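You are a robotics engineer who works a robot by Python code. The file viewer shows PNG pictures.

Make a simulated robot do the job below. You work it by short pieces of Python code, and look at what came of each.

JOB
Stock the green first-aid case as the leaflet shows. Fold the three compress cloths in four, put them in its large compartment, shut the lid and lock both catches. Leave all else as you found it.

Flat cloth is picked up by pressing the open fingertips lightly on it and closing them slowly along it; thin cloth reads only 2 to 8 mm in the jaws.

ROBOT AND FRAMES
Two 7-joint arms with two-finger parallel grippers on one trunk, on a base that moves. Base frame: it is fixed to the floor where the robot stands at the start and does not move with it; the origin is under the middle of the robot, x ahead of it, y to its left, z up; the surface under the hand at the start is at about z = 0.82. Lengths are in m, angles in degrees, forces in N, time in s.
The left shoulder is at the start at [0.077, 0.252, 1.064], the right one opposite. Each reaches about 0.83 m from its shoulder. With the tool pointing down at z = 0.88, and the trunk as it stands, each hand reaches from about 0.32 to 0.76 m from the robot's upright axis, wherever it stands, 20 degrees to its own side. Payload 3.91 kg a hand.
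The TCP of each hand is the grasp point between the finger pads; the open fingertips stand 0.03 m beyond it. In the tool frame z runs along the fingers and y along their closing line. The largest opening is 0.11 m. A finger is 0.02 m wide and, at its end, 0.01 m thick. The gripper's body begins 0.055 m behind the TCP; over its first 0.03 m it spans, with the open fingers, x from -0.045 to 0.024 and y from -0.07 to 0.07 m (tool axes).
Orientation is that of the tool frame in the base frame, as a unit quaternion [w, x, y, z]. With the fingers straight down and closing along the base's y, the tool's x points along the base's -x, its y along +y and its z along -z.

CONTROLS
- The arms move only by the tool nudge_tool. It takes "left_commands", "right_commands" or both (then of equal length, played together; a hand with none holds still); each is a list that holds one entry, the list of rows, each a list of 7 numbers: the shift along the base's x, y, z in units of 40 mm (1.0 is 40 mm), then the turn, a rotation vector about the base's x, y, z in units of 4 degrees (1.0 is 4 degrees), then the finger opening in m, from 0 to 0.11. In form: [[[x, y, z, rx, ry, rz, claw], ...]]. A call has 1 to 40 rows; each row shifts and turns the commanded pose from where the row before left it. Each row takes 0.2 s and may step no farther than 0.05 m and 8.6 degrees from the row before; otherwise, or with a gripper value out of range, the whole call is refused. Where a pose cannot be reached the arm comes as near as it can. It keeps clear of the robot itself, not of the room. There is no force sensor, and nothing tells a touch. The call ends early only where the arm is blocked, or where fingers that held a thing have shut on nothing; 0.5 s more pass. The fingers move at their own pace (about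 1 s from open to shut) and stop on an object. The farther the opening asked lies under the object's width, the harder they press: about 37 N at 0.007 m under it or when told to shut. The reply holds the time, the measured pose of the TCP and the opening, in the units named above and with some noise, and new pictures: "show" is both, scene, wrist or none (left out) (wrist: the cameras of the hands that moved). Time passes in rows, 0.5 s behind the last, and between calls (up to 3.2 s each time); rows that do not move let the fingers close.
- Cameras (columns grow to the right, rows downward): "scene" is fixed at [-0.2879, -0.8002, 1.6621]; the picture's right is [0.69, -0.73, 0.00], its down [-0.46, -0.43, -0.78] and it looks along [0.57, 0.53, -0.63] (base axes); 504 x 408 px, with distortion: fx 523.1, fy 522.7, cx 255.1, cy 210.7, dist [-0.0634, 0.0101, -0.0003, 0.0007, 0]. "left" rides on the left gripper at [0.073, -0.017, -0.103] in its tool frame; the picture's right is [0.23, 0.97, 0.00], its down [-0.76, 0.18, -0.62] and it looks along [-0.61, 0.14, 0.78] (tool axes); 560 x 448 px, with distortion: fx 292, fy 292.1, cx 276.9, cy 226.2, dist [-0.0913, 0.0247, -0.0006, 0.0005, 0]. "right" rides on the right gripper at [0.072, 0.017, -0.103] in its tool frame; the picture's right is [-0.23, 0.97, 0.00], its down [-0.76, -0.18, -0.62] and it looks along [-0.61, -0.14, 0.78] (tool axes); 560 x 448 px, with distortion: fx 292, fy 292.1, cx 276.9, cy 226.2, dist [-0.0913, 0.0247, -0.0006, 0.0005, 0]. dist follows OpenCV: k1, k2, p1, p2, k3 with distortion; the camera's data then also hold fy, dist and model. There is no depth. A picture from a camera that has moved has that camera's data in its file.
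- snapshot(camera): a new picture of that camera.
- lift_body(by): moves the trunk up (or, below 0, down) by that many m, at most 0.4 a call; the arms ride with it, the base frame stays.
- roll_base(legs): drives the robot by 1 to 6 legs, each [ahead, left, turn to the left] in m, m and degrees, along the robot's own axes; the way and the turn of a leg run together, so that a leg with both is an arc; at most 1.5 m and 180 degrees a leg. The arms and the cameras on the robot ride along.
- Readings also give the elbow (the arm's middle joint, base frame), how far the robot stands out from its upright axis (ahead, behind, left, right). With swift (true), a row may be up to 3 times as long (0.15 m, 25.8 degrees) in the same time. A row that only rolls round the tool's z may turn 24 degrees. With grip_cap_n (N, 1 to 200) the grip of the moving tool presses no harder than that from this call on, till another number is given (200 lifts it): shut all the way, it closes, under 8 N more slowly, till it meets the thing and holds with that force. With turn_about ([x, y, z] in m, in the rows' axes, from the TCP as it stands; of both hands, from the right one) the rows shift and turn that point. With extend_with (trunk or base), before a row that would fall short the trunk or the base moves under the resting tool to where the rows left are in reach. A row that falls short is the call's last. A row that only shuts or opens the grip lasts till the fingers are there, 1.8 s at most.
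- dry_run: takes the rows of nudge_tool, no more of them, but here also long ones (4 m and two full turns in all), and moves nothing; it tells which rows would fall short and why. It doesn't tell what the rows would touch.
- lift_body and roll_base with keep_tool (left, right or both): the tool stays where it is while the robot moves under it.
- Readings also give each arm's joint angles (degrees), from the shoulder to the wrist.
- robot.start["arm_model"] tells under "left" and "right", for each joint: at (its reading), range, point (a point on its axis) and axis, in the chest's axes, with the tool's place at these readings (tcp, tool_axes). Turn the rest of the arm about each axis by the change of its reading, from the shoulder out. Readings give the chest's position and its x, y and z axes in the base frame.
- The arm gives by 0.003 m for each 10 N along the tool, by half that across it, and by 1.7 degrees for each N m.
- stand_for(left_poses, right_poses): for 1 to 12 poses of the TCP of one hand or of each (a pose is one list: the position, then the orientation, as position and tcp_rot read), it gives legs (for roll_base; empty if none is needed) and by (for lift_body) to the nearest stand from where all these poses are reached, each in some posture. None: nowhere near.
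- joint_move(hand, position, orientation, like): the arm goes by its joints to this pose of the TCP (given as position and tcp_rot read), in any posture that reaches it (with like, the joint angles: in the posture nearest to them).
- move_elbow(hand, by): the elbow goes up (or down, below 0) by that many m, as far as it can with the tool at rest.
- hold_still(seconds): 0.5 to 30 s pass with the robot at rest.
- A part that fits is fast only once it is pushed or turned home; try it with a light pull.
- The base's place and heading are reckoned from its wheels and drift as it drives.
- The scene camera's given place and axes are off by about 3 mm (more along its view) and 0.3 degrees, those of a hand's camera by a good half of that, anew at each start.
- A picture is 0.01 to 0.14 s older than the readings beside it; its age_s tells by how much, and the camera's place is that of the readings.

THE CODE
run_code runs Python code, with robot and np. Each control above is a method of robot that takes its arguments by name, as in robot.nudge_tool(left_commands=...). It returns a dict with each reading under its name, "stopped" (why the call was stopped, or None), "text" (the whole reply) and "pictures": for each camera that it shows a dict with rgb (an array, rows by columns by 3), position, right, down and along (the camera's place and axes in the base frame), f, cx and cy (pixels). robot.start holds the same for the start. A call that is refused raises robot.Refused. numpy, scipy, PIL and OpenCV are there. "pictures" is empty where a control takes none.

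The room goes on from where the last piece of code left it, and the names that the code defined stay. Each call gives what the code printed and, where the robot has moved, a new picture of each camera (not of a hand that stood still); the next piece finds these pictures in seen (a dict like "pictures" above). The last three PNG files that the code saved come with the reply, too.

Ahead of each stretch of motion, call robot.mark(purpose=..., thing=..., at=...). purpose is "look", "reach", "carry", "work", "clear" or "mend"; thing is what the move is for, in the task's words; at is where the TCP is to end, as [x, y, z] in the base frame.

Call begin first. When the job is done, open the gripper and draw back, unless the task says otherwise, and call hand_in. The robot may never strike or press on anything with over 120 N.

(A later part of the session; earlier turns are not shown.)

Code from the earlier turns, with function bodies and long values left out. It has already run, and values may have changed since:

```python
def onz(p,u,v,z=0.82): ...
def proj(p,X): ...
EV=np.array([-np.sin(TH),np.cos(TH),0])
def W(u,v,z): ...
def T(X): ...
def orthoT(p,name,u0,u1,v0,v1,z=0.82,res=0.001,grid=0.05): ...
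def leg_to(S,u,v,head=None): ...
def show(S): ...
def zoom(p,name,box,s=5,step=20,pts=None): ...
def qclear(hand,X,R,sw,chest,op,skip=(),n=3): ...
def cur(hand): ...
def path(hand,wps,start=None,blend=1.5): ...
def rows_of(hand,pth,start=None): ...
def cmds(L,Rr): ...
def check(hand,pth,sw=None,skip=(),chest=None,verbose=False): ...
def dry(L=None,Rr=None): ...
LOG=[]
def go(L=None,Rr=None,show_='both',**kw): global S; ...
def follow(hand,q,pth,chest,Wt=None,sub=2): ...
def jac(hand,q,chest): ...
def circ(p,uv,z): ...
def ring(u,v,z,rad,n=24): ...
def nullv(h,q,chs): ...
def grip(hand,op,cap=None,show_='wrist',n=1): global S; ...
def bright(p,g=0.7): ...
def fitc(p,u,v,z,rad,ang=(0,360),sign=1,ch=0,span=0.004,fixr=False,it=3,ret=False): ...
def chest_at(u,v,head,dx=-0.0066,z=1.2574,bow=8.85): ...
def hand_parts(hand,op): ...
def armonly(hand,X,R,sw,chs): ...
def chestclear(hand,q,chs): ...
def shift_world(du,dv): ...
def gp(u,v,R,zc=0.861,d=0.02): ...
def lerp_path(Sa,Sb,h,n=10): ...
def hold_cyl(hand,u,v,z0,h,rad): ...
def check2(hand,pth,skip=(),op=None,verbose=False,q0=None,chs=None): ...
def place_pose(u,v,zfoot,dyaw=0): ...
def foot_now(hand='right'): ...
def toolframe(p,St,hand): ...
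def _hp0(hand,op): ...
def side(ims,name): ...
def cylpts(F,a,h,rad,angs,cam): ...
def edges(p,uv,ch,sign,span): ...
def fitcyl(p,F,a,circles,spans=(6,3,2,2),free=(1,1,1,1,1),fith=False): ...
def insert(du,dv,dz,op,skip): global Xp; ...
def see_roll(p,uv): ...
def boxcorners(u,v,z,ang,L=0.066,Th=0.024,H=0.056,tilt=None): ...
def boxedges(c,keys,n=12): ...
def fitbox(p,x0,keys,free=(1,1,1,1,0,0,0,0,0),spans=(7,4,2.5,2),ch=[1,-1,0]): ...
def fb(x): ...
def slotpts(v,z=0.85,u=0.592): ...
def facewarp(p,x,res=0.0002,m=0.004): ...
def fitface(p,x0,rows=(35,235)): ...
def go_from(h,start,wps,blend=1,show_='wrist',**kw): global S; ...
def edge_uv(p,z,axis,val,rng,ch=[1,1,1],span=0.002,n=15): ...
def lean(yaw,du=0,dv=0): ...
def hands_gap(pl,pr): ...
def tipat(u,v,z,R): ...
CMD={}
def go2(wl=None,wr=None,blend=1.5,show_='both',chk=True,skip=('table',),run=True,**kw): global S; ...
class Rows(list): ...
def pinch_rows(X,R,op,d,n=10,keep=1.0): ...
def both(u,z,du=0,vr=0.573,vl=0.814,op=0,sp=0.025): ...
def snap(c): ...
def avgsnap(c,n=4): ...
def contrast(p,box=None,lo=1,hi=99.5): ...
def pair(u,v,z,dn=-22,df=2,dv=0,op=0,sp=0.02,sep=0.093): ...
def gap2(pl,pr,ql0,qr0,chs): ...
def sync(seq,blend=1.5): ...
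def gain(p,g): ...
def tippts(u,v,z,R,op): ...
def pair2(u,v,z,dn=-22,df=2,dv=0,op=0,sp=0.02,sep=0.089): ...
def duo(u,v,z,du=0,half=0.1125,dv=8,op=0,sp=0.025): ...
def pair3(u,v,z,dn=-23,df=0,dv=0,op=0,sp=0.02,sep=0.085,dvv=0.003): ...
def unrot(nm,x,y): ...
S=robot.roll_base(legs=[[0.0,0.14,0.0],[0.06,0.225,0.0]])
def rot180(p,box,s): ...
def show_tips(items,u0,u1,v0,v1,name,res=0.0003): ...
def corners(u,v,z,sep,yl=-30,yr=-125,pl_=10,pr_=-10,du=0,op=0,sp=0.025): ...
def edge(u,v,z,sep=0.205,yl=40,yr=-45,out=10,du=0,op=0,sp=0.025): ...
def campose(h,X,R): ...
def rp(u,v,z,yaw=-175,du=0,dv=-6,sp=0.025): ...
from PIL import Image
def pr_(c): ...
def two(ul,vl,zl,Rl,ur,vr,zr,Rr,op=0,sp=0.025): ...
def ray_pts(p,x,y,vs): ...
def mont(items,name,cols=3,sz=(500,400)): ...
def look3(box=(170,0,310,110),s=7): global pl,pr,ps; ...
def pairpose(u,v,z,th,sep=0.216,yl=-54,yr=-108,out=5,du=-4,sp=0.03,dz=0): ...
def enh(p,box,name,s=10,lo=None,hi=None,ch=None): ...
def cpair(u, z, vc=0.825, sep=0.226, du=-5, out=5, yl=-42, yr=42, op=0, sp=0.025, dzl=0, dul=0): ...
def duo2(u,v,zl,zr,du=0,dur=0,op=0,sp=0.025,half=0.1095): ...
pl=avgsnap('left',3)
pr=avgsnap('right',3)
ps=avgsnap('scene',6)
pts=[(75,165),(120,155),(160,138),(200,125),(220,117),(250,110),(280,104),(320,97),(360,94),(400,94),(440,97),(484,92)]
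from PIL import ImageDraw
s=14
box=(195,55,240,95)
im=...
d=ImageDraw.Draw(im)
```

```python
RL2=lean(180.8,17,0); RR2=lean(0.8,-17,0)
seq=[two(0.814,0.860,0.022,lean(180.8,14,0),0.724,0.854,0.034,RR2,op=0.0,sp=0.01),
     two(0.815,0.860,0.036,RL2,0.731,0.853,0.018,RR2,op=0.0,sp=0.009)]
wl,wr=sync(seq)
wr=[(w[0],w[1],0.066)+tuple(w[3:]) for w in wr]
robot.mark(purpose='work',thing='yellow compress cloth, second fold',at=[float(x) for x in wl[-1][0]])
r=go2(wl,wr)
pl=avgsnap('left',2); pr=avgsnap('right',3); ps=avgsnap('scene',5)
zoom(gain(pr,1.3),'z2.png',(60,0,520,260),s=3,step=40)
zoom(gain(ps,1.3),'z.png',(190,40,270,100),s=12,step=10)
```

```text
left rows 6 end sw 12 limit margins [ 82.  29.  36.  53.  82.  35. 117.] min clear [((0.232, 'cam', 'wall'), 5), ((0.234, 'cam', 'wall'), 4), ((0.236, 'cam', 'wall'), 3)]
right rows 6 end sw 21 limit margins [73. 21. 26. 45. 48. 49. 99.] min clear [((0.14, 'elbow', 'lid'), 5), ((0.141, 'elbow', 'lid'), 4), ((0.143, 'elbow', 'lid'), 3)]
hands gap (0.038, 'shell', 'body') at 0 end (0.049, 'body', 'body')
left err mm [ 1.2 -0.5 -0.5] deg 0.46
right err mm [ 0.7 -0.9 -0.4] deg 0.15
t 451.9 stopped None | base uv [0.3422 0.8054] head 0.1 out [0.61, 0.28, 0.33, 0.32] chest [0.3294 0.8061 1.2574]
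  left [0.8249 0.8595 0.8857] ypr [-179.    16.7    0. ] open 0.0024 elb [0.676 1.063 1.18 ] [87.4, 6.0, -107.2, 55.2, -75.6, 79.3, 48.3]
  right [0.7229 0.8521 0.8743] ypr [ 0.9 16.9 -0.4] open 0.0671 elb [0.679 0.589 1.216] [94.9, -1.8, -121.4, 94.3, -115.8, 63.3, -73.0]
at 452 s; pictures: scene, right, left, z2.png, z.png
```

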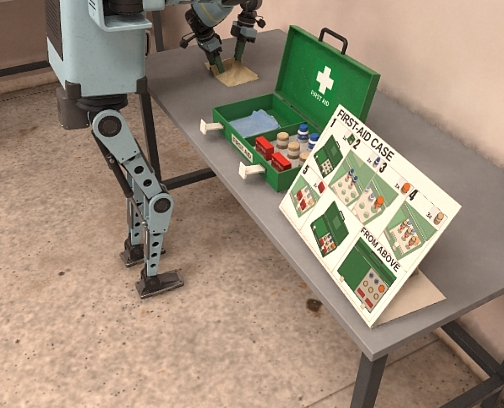

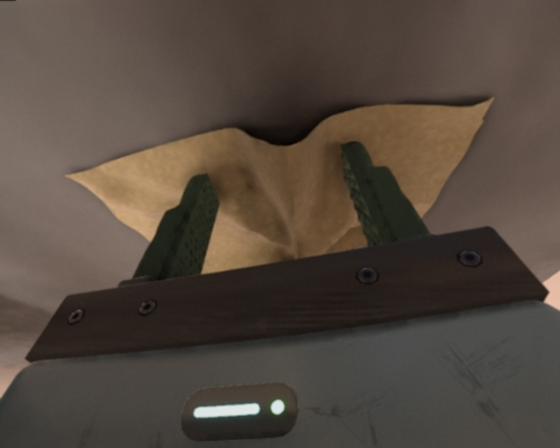

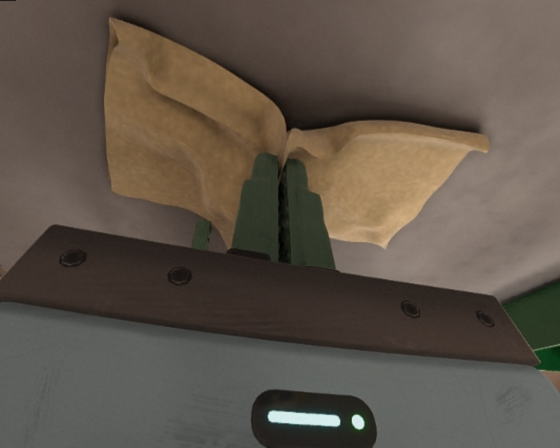

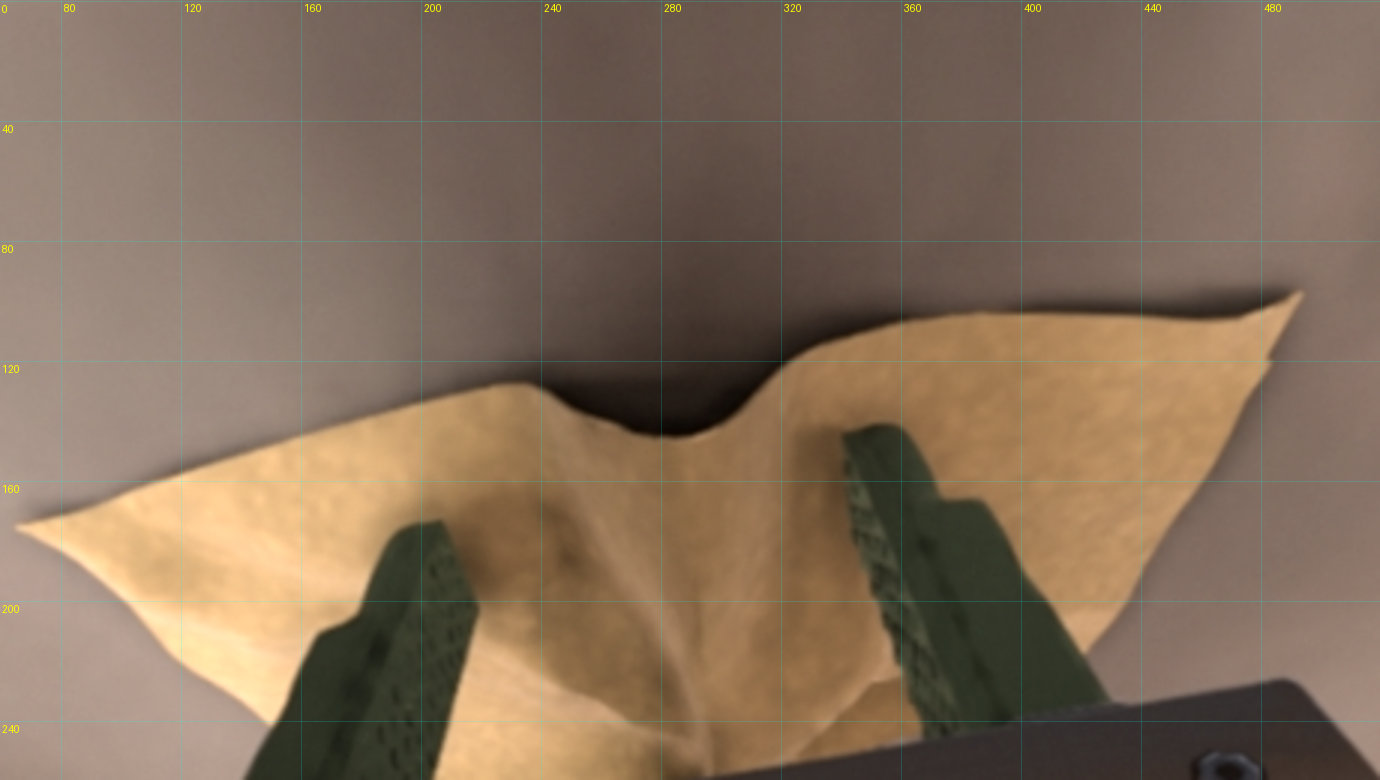

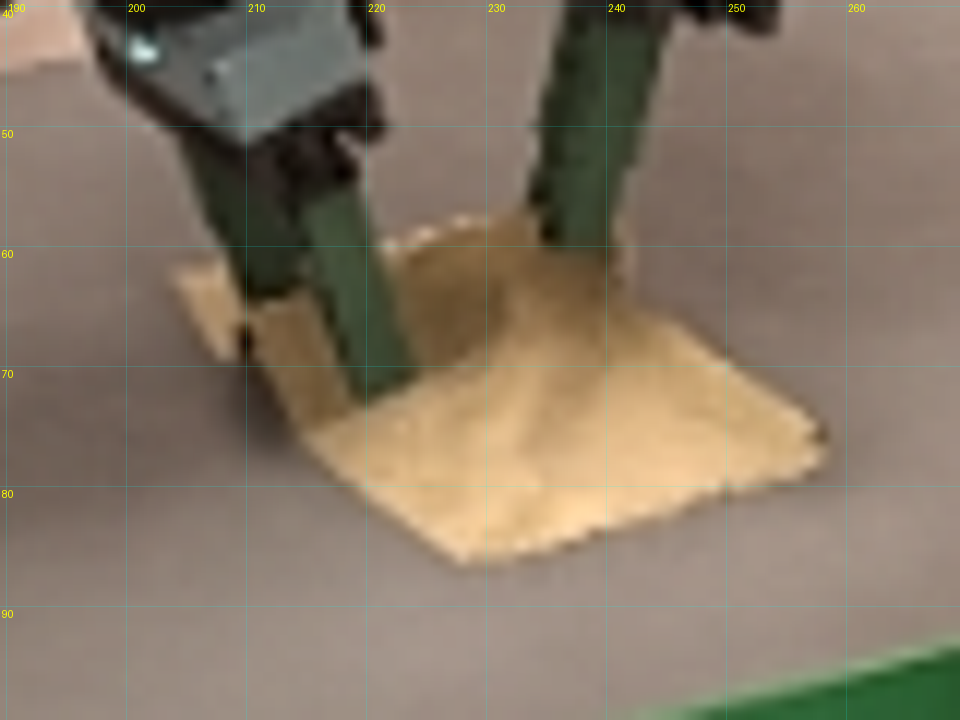

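```python
f1=T(onz(pr,232,127,0.832)); f2=T(onz(pr,330,116,0.832)); print(f1,f2,[np.round(T(onz(pr,283,145,z)),4) for z in (0.85,0.86)])
vc=(f1[1]+f2[1])/2; print(vc)
Xr=tipat(0.731,float(np.clip(vc,0.851,0.858)),0.8345,RR2)
robot.mark(purpose='reach',thing='yellow compress cloth, free edge',at=[float(x) for x in Xr])
r=go2(None,[(Xr,RR2,0.064,0.007)],show_='wrist')
p1=r['right']
r=go2(None,Rows(pinch_rows(Xr,RR2,0.064,EV,n=9,keep=0)[1:]),chk=False)
zoom(gain(r['right'],1.3),'z2.png',(60,0,520,260),s=3,step=40)
```

```text
[0.7056 0.836  0.832 ] [0.711  0.8834 0.832 ] [array([0.7079, 0.8596, 0.85  ]), array([0.6997, 0.8604, 0.86  ])]
0.8597157757963219
right rows 4 end sw 20 limit margins [75. 20. 25. 50. 47. 52. 99.] min clear [((0.139, 'elbow', 'lid'), 0), ((0.139, 'elbow', 'lid'), 1), ((0.139, 'elbow', 'lid'), 2)]
right err mm [ 0.8 -0.9 -0.2] deg 0.13
t 453.1 stopped None | base uv [0.3422 0.8054] head 0.1 out [0.61, 0.28, 0.33, 0.32] chest [0.3293 0.8061 1.2575]
  left [0.8248 0.8596 0.8857] ypr [-179.    16.6    0. ] open 0.0024 elb [0.676 1.063 1.18 ] [87.4, 6.0, -107.3, 55.2, -75.6, 79.3, 48.3]
  right [0.723  0.8571 0.863 ] ypr [ 0.9 17.1 -0.4] open 0.064 elb [0.677 0.595 1.208] [93.4, -2.9, -121.9, 92.1, -116.5, 62.8, -73.1]
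right err mm [ 0.7 -0.8 -0.2] deg 0.17
t 461.9 stopped None | base uv [0.3422 0.8054] head 0.1 out [0.61, 0.28, 0.33, 0.32] chest [0.3293 0.8061 1.2575]
  left [0.8248 0.8596 0.8855] ypr [-179.    16.6    0. ] open 0.0024 elb [0.676 1.063 1.18 ] [87.4, 6.0, -107.3, 55.2, -75.6, 79.3, 48.3]
  right [0.723  0.8572 0.863 ] ypr [ 1.  17.1 -0.4] open 0.0035 elb [0.676 0.596 1.208] [93.4, -2.9, -121.9, 92.1, -116.4, 62.8, -73.1]
at 462 s; pictures: scene, right, z2.png
```

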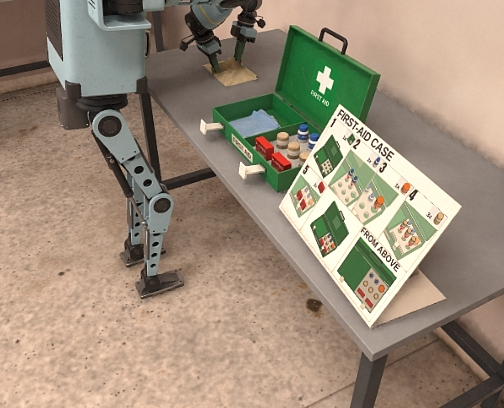

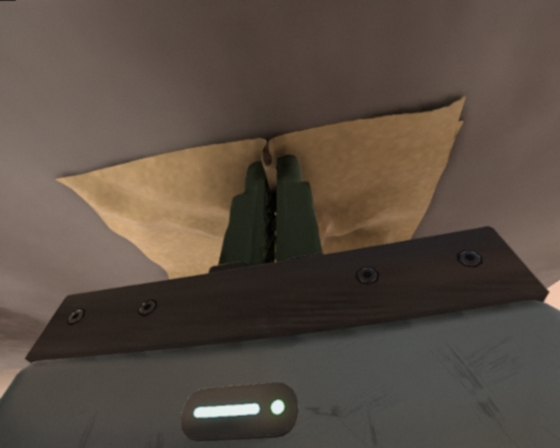

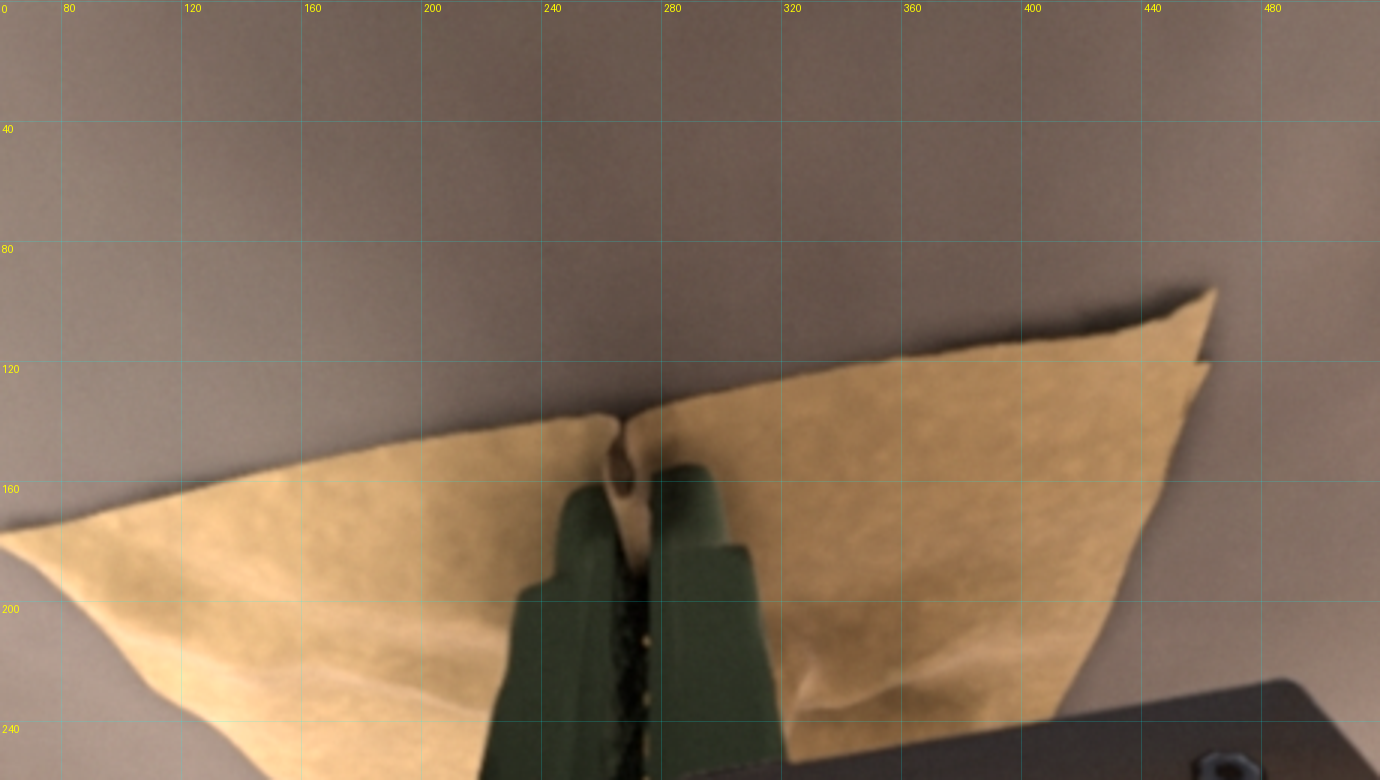

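```python
seq=[two(0.815,0.860,0.055,lean(180.8,14,0),0.729,0.857,0.048,lean(0.8,-17,0),sp=0.014),
     pair3(0.760,0.875,0.115,dn=-20,df=6,sp=0.024),
     pair3(0.7155,0.926,0.155,dn=-23,df=0,sp=0.022)]
wl,wr=sync(seq)
r=go2(wl,wr,run=False)
```

```text
left rows 12 end sw 15 limit margins [64. 29. 38. 38. 76. 36. 98.] min clear [((0.233, 'cam', 'wall'), 0), ((0.235, 'cam', 'wall'), 1), ((0.236, 'cam', 'wall'), 2)]
right rows 12 end sw 20 limit margins [62. 11. 25. 41. 48. 37. 99.] min clear [((0.14, 'elbow', 'lid'), 0), ((0.142, 'elbow', 'lid'), 1), ((0.145, 'elbow', 'lid'), 2)]
hands gap (0.032, 'body', 'body') at 11 end (0.032, 'body', 'body')
every row is in reach
at 462 s; pictures: scene
```

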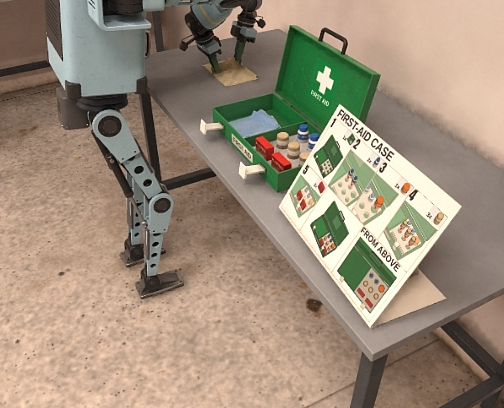

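```python
robot.mark(purpose='work',thing='yellow compress cloth, second fold',at=[float(x) for x in wl[-1][0]])
r=go2(wl,wr)
pl=avgsnap('left',1); pr=avgsnap('right',1); ps=avgsnap('scene',4)
zoom(gain(ps,1.3),'z.png',(165,0,265,90),s=10,step=10)
print(S['stands out'])
```

```text
left rows 12 end sw 15 limit margins [64. 29. 38. 38. 76. 36. 98.] min clear [((0.233, 'cam', 'wall'), 0), ((0.235, 'cam', 'wall'), 1), ((0.236, 'cam', 'wall'), 2)]
right rows 12 end sw 20 limit margins [62. 11. 25. 41. 48. 37. 99.] min clear [((0.14, 'elbow', 'lid'), 0), ((0.142, 'elbow', 'lid'), 1), ((0.145, 'elbow', 'lid'), 2)]
hands gap (0.032, 'body', 'body') at 11 end (0.032, 'body', 'body')
left err mm [-0.8 -1.   0.8] deg 0.18
right err mm [ 0.9 -0.8 -1.1] deg 0.42
t 464.8 stopped None | base uv [0.3422 0.8054] head 0.1 out [0.52, 0.28, 0.46, 0.32] chest [0.3295 0.8062 1.2574]
  left [0.7572 0.9265 1.007 ] ypr [-179.9    0.1    0.1] open 0.0024 elb [0.65  1.202 1.287] [107.0, 30.5, -110.1, 106.4, -87.4, 72.8, 74.5]
  right [0.6622 0.9237 1.0073] ypr [ 0.3 22.8 -0.4] open 0.0035 elb [0.666 0.648 1.297] [108.3, -11.7, -109.1, 102.7, -106.5, 77.5, -62.0]
[0.52, 0.28, 0.46, 0.32]
at 465 s; pictures: scene, right, left, z.png
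```

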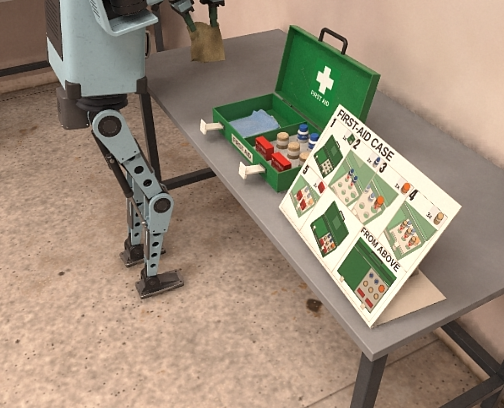

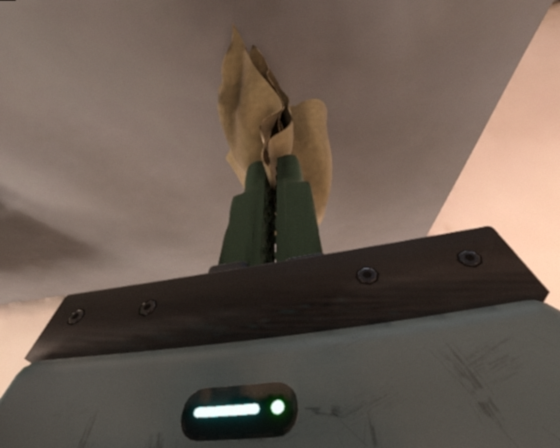

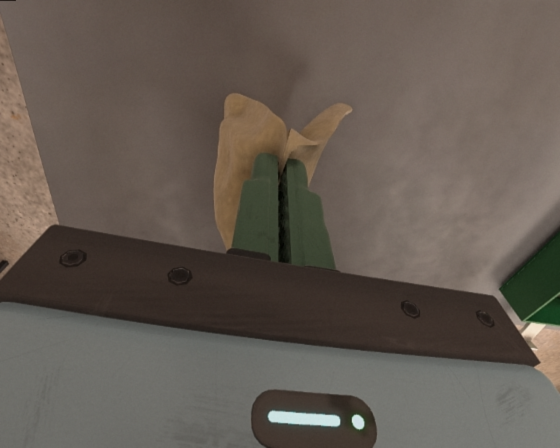

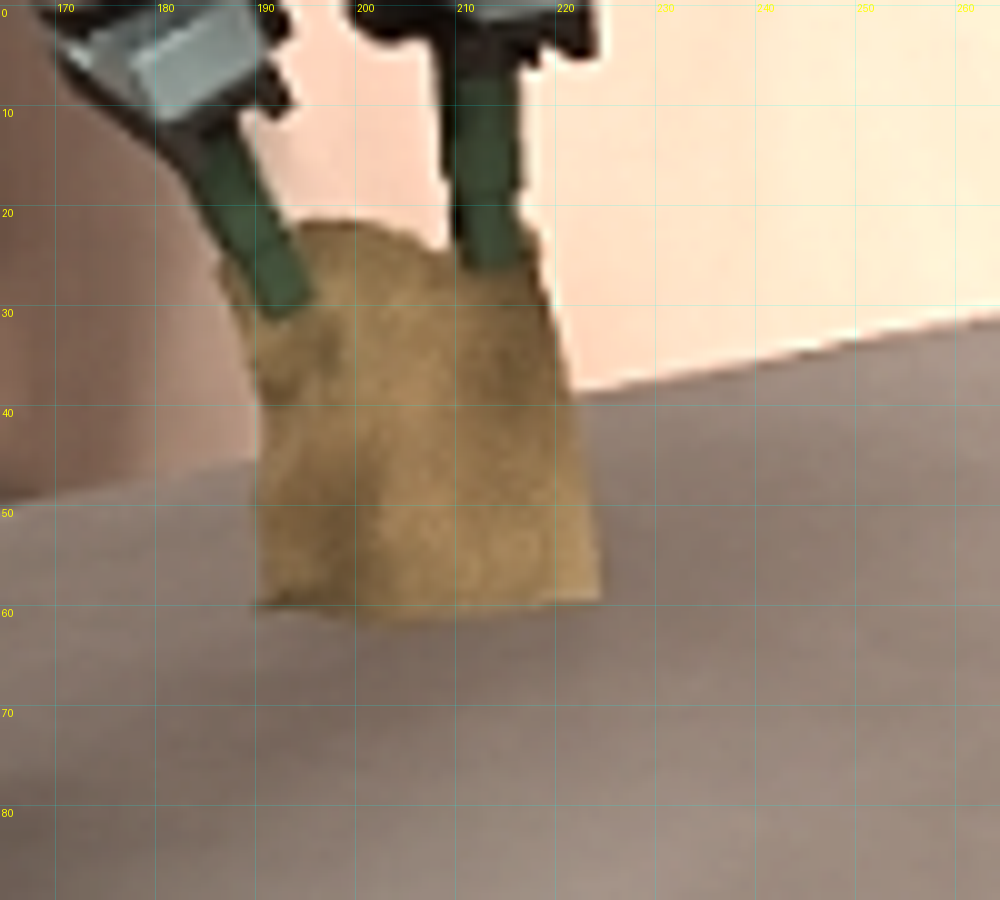

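```python
lg=leg_to(S,0.281,0.432); print(lg)
robot.mark(purpose='carry',thing='yellow compress cloth',at=[float(x) for x in W(0.696,0.553,1.007)])
S=robot.roll_base(legs=[lg]); CMD.clear(); LOG.append(S); show(S)
pl=avgsnap('left',3); pr=avgsnap('right',3); ps=avgsnap('scene',3)
orthoT(gain(pl,1.4),'o1.png',0.50,0.86,0.26,0.62,z=0.881,res=0.0004,grid=0.02)
orthoT(gain(pr,1.3),'o2.png',0.50,0.86,0.26,0.62,z=0.887,res=0.0004,grid=0.02)
```

```text
[-0.06150566526300889, -0.37335576013864585, -0.10000000000000142]
t 469.6 stopped None | base uv [0.2808 0.4188] head -0.2 out [0.52, 0.28, 0.46, 0.32] chest [0.2682 0.4251 1.2571]
  left [0.6962 0.5447 1.0072] ypr [-179.9    0.1    0.1] open 0.0024 elb [0.589 0.82  1.287] [107.0, 30.5, -110.1, 106.4, -87.4, 72.8, 74.5]
  right [0.6013 0.5425 1.0078] ypr [ 0.3 22.8 -0.4] open 0.0035 elb [0.605 0.267 1.298] [108.4, -11.8, -109.0, 102.6, -106.5, 77.6, -62.1]
at 471 s; pictures: scene, right, left, o1.png, o2.png
```

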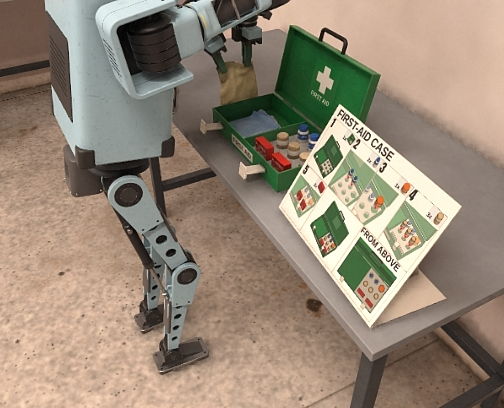

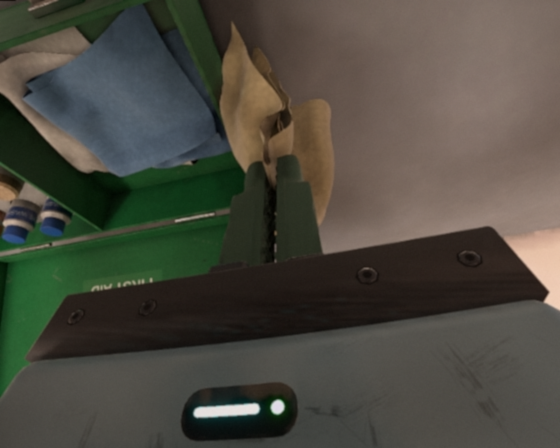

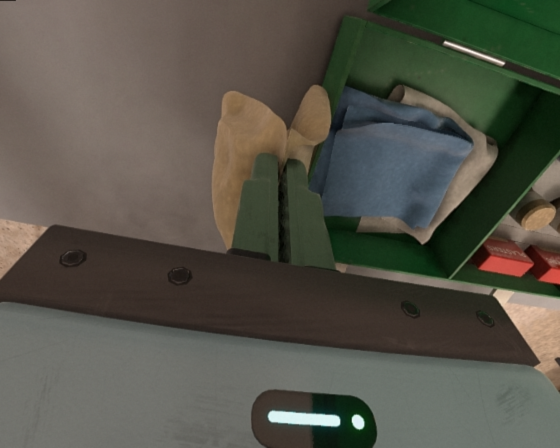

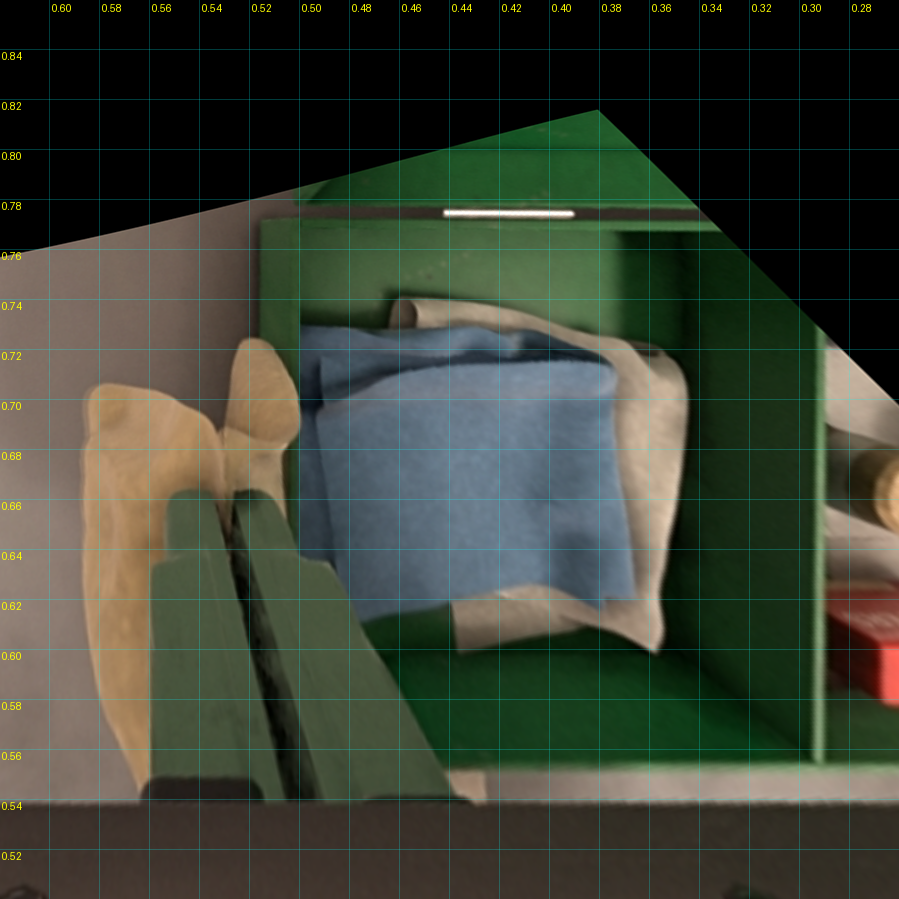

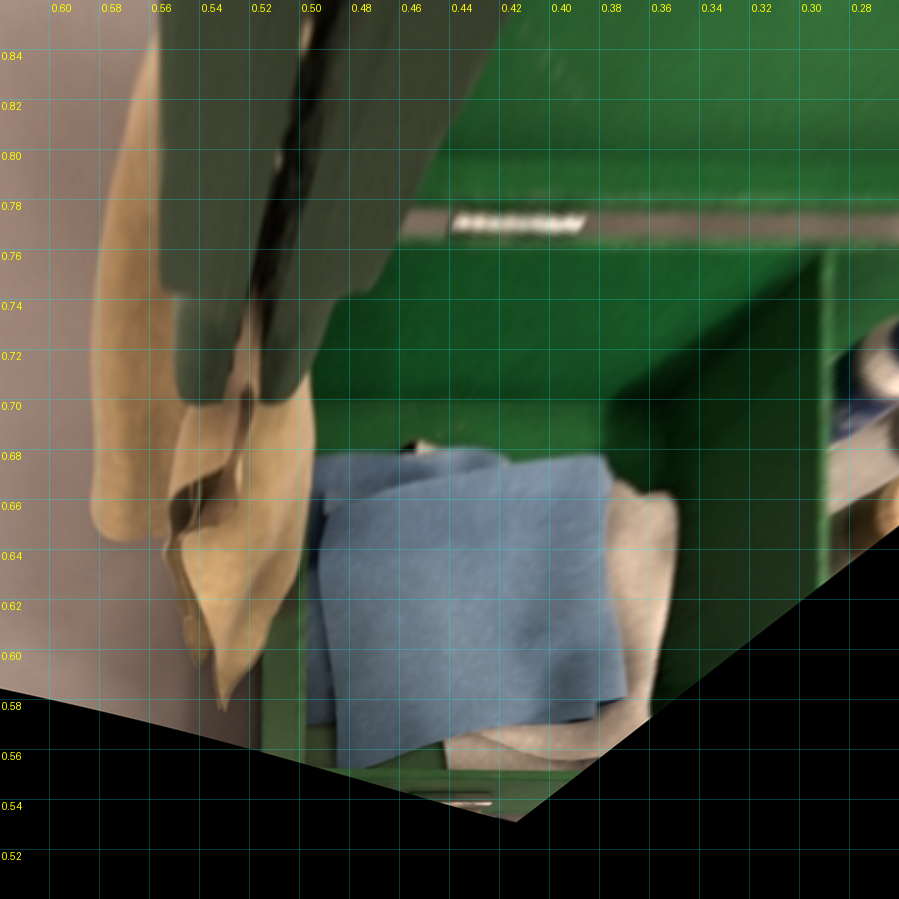

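```python
shift_world(-0.003,0.0)
kw=dict(dn=-24,df=-1)
seq=[pair3(0.650,0.528,0.126,sp=0.018,**kw),pair3(0.649,0.502,0.099,sp=0.018,**kw),pair3(0.650,0.450,0.089,dv=-3,sp=0.02,**kw),
     pair3(0.651,0.408,0.072,dv=-8,sp=0.018,**kw),pair3(0.651,0.368,0.048,dv=-13,sp=0.013,**kw)]
wl,wr=sync(seq)
r=go2(wl,wr,run=False)
```

```text
left rows 15 end sw 17 limit margins [64. 13. 32. 38. 70. 36. 89.] min clear [((0.008, 'cam', 'lid'), 13), ((0.008, 'cam', 'lid'), 14), ((0.01, 'cam', 'lid'), 12)]
right rows 15 end sw 25 limit margins [ 62.  11.  15.  15.  15.  38. 111.] min clear [((0.036, 'fing', 'wallL'), 5), ((0.037, 'fing', 'wallF'), 14), ((0.038, 'fing', 'wallF'), 13)]
hands gap (0.029, 'body', 'body') at 13 end (0.029, 'body', 'body')
every row is in reach
at 471 s; pictures: scene
```

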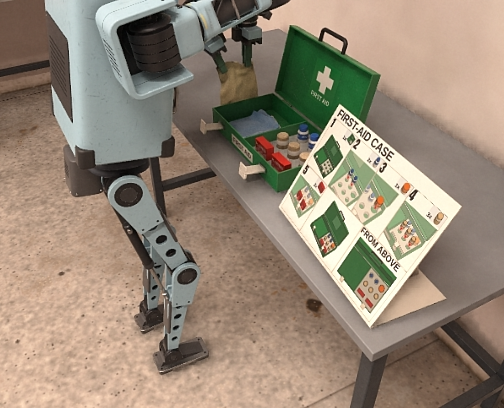

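```python
robot.mark(purpose='carry',thing='yellow compress cloth',at=[float(x) for x in wl[-1][0]])
r=go2(wl,wr)
pl=avgsnap('left',3); pr=avgsnap('right',3); ps=avgsnap('scene',3)
zoom(gain(pl,1.5),'z1.png',(0,0,560,280),s=2,step=40)
zoom(gain(pr,1.5),'z2.png',(0,0,560,280),s=2,step=40)
```

```text
left rows 15 end sw 17 limit margins [64. 13. 32. 38. 70. 36. 89.] min clear [((0.008, 'cam', 'lid'), 13), ((0.008, 'cam', 'lid'), 14), ((0.01, 'cam', 'lid'), 12)]
right rows 15 end sw 25 limit margins [ 62.  11.  15.  15.  15.  38. 111.] min clear [((0.036, 'fing', 'wallL'), 5), ((0.037, 'fing', 'wallF'), 14), ((0.038, 'fing', 'wallF'), 13)]
hands gap (0.029, 'body', 'body') at 13 end (0.029, 'body', 'body')
left err mm [-1.  -1.5  0.8] deg 0.39
right err mm [ 0.8 -0.8 -0.6] deg 0.38
t 474.4 stopped None | base uv [0.2808 0.4185] head -0.2 out [0.51, 0.28, 0.32, 0.43] chest [0.2681 0.4239 1.2575]
  left [0.692  0.3613 0.8992] ypr [180.   -0.6 -13.1] open 0.0024 elb [0.608 0.591 1.204] [91.9, -9.9, -113.5, 68.2, -91.1, 79.6, 80.3]
  right [0.5972 0.3592 0.8999] ypr [-2.9 23.6 13.5] open 0.0035 elb [0.603 0.069 1.231] [97.8, 21.8, -128.9, 128.6, -148.3, 62.6, -51.1]
at 474 s; pictures: scene, right, left, z1.png, z2.png
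```

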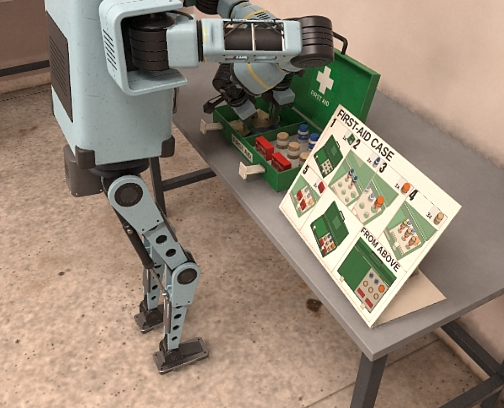

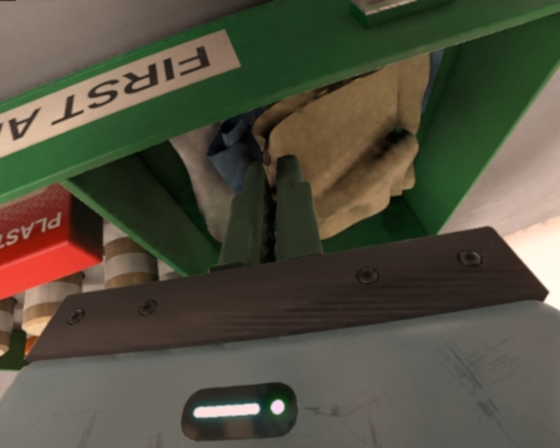

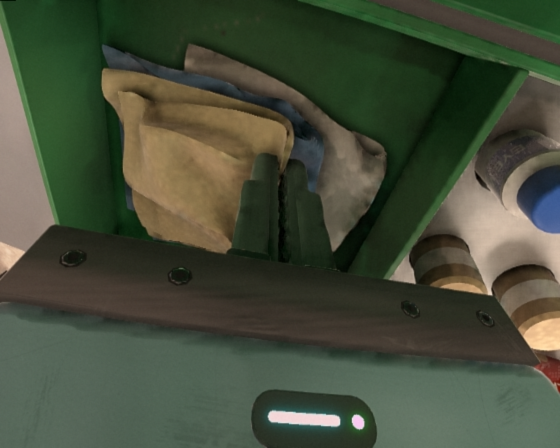

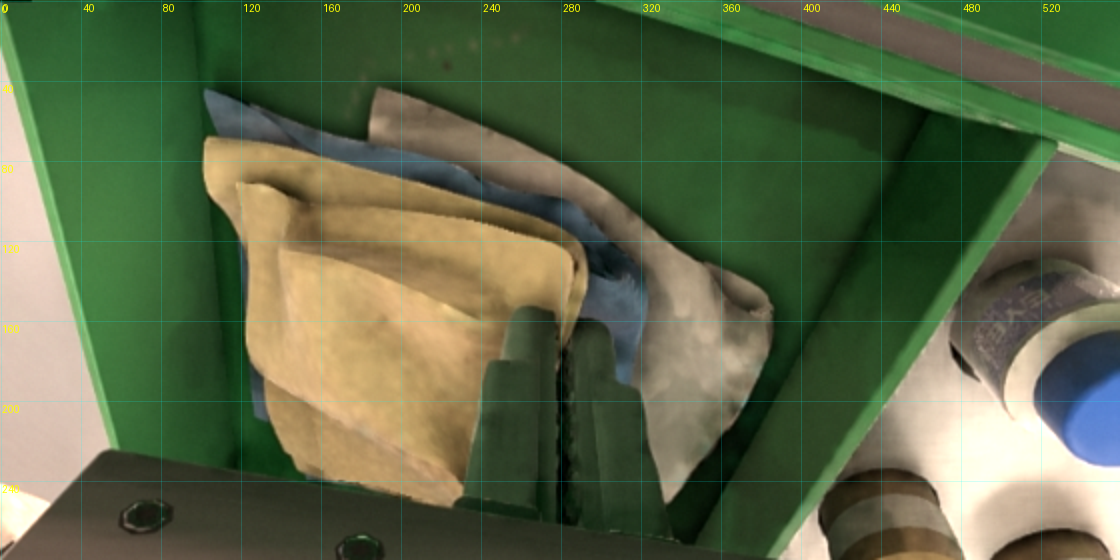

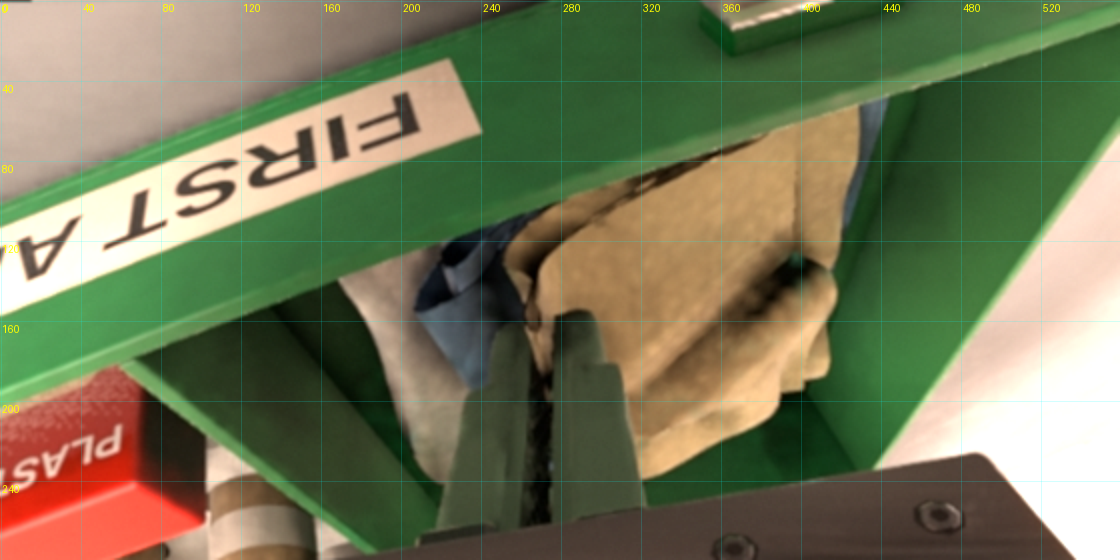

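```python
a=pair3(0.651,0.362,0.048,dv=-13,sp=0.012,op=0.026,**kw)
seq=[(a[0]+(3,),a[1]+(3,)),pair3(0.650,0.346,0.056,dv=-12,sp=0.012,op=0.028,**kw),pair3(0.648,0.356,0.10,dv=-6,sp=0.02,op=0.04,sep=0.092,**kw),
     pair3(0.640,0.395,0.15,dv=0,sp=0.022,op=0.05,sep=0.105,dn=-22,df=0)]
wl,wr=sync(seq)
r=go2(wl,wr,run=False)
```

```text
left rows 12 end sw 12 limit margins [69. 11. 33. 54. 73. 35. 89.] min clear [((0.008, 'cam', 'lid'), 0), ((0.008, 'cam', 'lid'), 1), ((0.008, 'cam', 'lid'), 2)]
right rows 12 end sw 23 limit margins [ 58.  33.  17.  10.  15.  39. 118.] min clear [((0.026, 'fing', 'div'), 4), ((0.027, 'fing', 'div'), 5), ((0.033, 'fing', 'div'), 3)]
hands gap (0.029, 'body', 'body') at 0 end (0.05, 'body', 'body')
every row is in reach
at 474 s; pictures: scene
```

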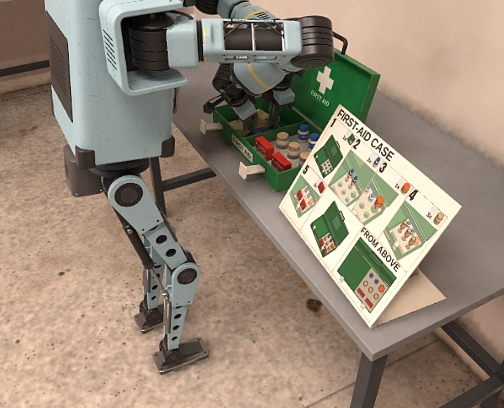

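```python
robot.mark(purpose='clear',thing='yellow compress cloth',at=[float(x) for x in wl[-1][0]])
r=go2(wl,wr)
pl=avgsnap('left',4); pr=avgsnap('right',4); ps=avgsnap('scene',4)
zoom(gain(pl,1.5),'z1.png',(100,0,560,300),s=3,step=40)
zoom(gain(pr,1.6),'z2.png',(0,0,460,300),s=3,step=40)
zoom(gain(ps,1.3),'z.png',(190,80,330,200),s=7,step=10)
```

```text
left rows 12 end sw 12 limit margins [69. 11. 33. 54. 73. 35. 89.] min clear [((0.008, 'cam', 'lid'), 0), ((0.008, 'cam', 'lid'), 1), ((0.008, 'cam', 'lid'), 2)]
right rows 12 end sw 23 limit margins [ 58.  33.  17.  10.  15.  39. 118.] min clear [((0.026, 'fing', 'div'), 4), ((0.027, 'fing', 'div'), 5), ((0.033, 'fing', 'div'), 3)]
hands gap (0.029, 'body', 'body') at 0 end (0.05, 'body', 'body')
left err mm [-0.2 -0.6 -0.1] deg 0.22
right err mm [-0.1 -0.7 -0. ] deg 0.29
t 477.3 stopped None | base uv [0.2808 0.4185] head -0.2 out [0.51, 0.28, 0.32, 0.37] chest [0.2682 0.4238 1.2574]
  left [0.6923 0.3959 1.0011] ypr [-179.8    0.1    0. ] open 0.0493 elb [0.622 0.687 1.267] [102.1, 7.1, -105.0, 90.0, -86.4, 75.4, 82.4]
  right [0.5762 0.3928 1.0036] ypr [ 0.1 21.7  0. ] open 0.0488 elb [0.616 0.13  1.299] [108.4, 11.8, -113.0, 131.2, -116.1, 79.4, -55.9]
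at 477 s; pictures: scene, right, left, z1.png, z2.png, z.png
```

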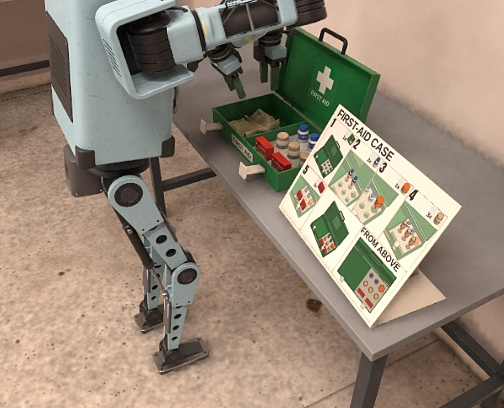

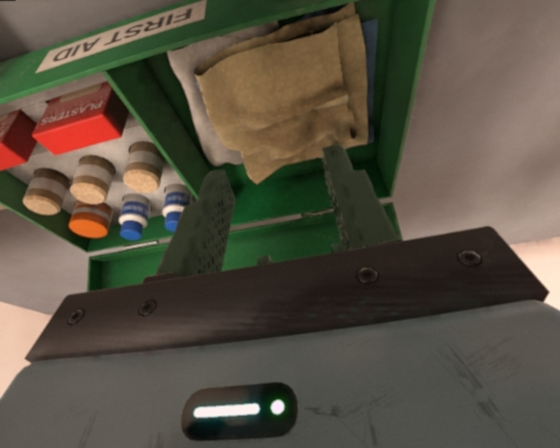

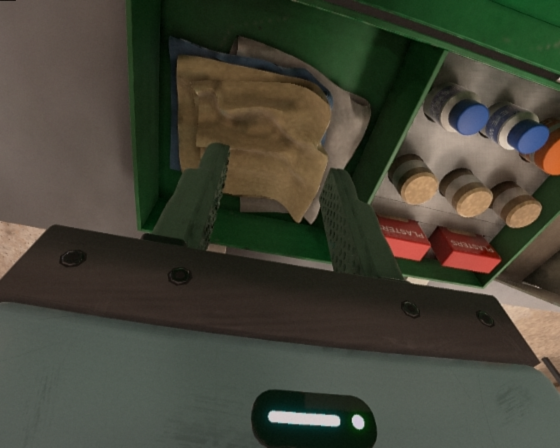

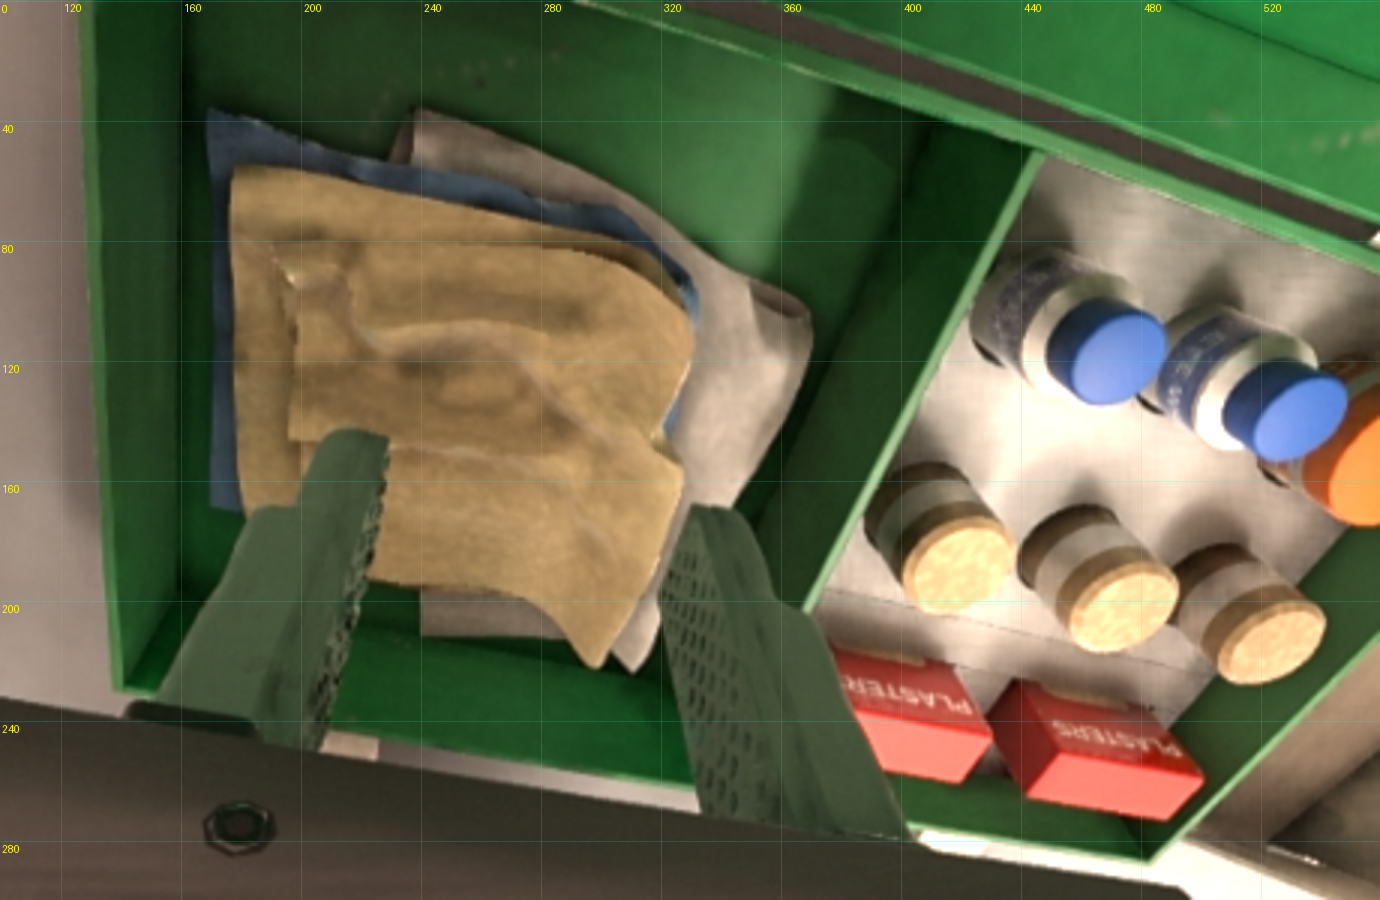

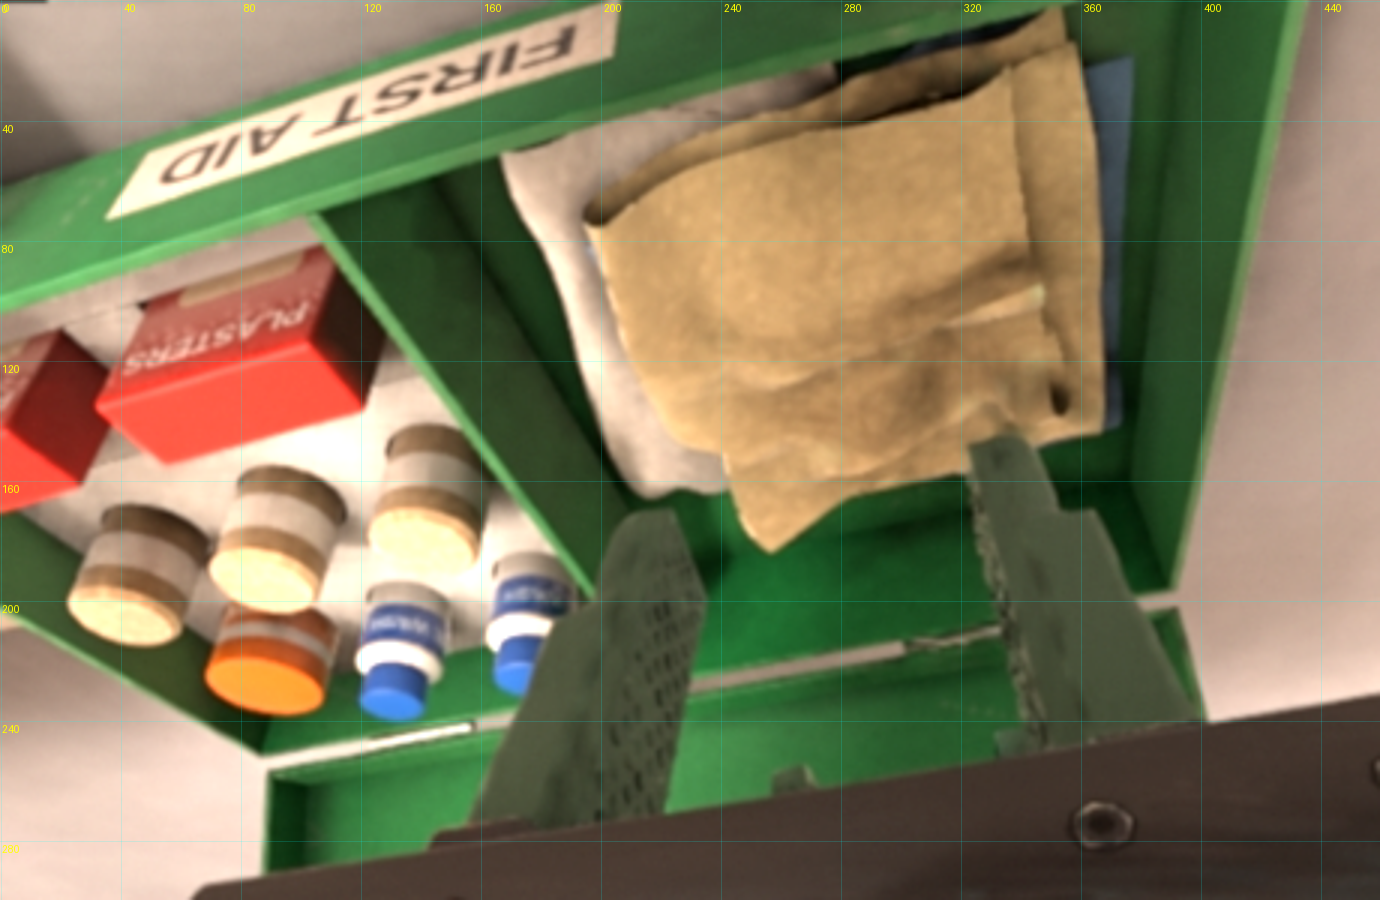

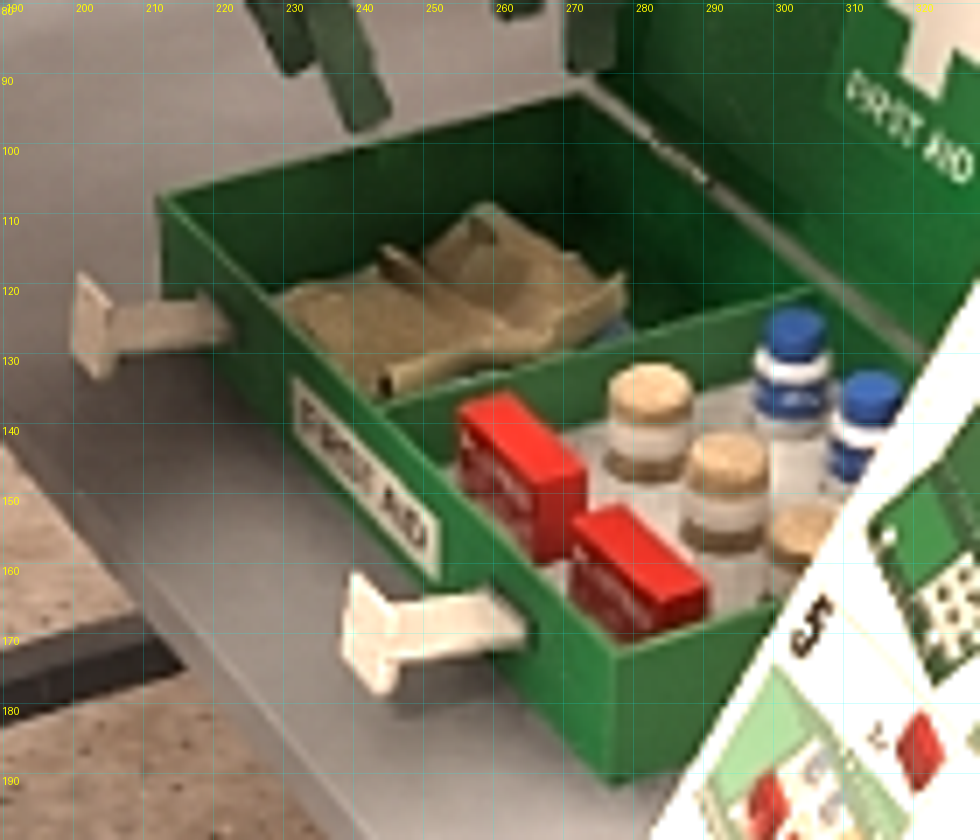

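```python
e=LOG[83]['pictures']
zoom(gain(e['left'],1.4),'z1.png',(100,0,480,280),s=3,step=40)
zoom(gain(e['right'],1.5),'z2.png',(60,0,440,280),s=3,step=40)
its=[]
for i in (72,73,74,78,80,81):
    for c in ('right',):
        if c in LOG[i]['pictures']: its.append((LOG[i]['pictures'][c],(60,0,500,300),'%s%d'%(c,i),1.4))
mont(its,'m1.png',cols=3,sz=(520,355))
```

```text
at 477 s; pictures: z1.png, z2.png, m1.png
```

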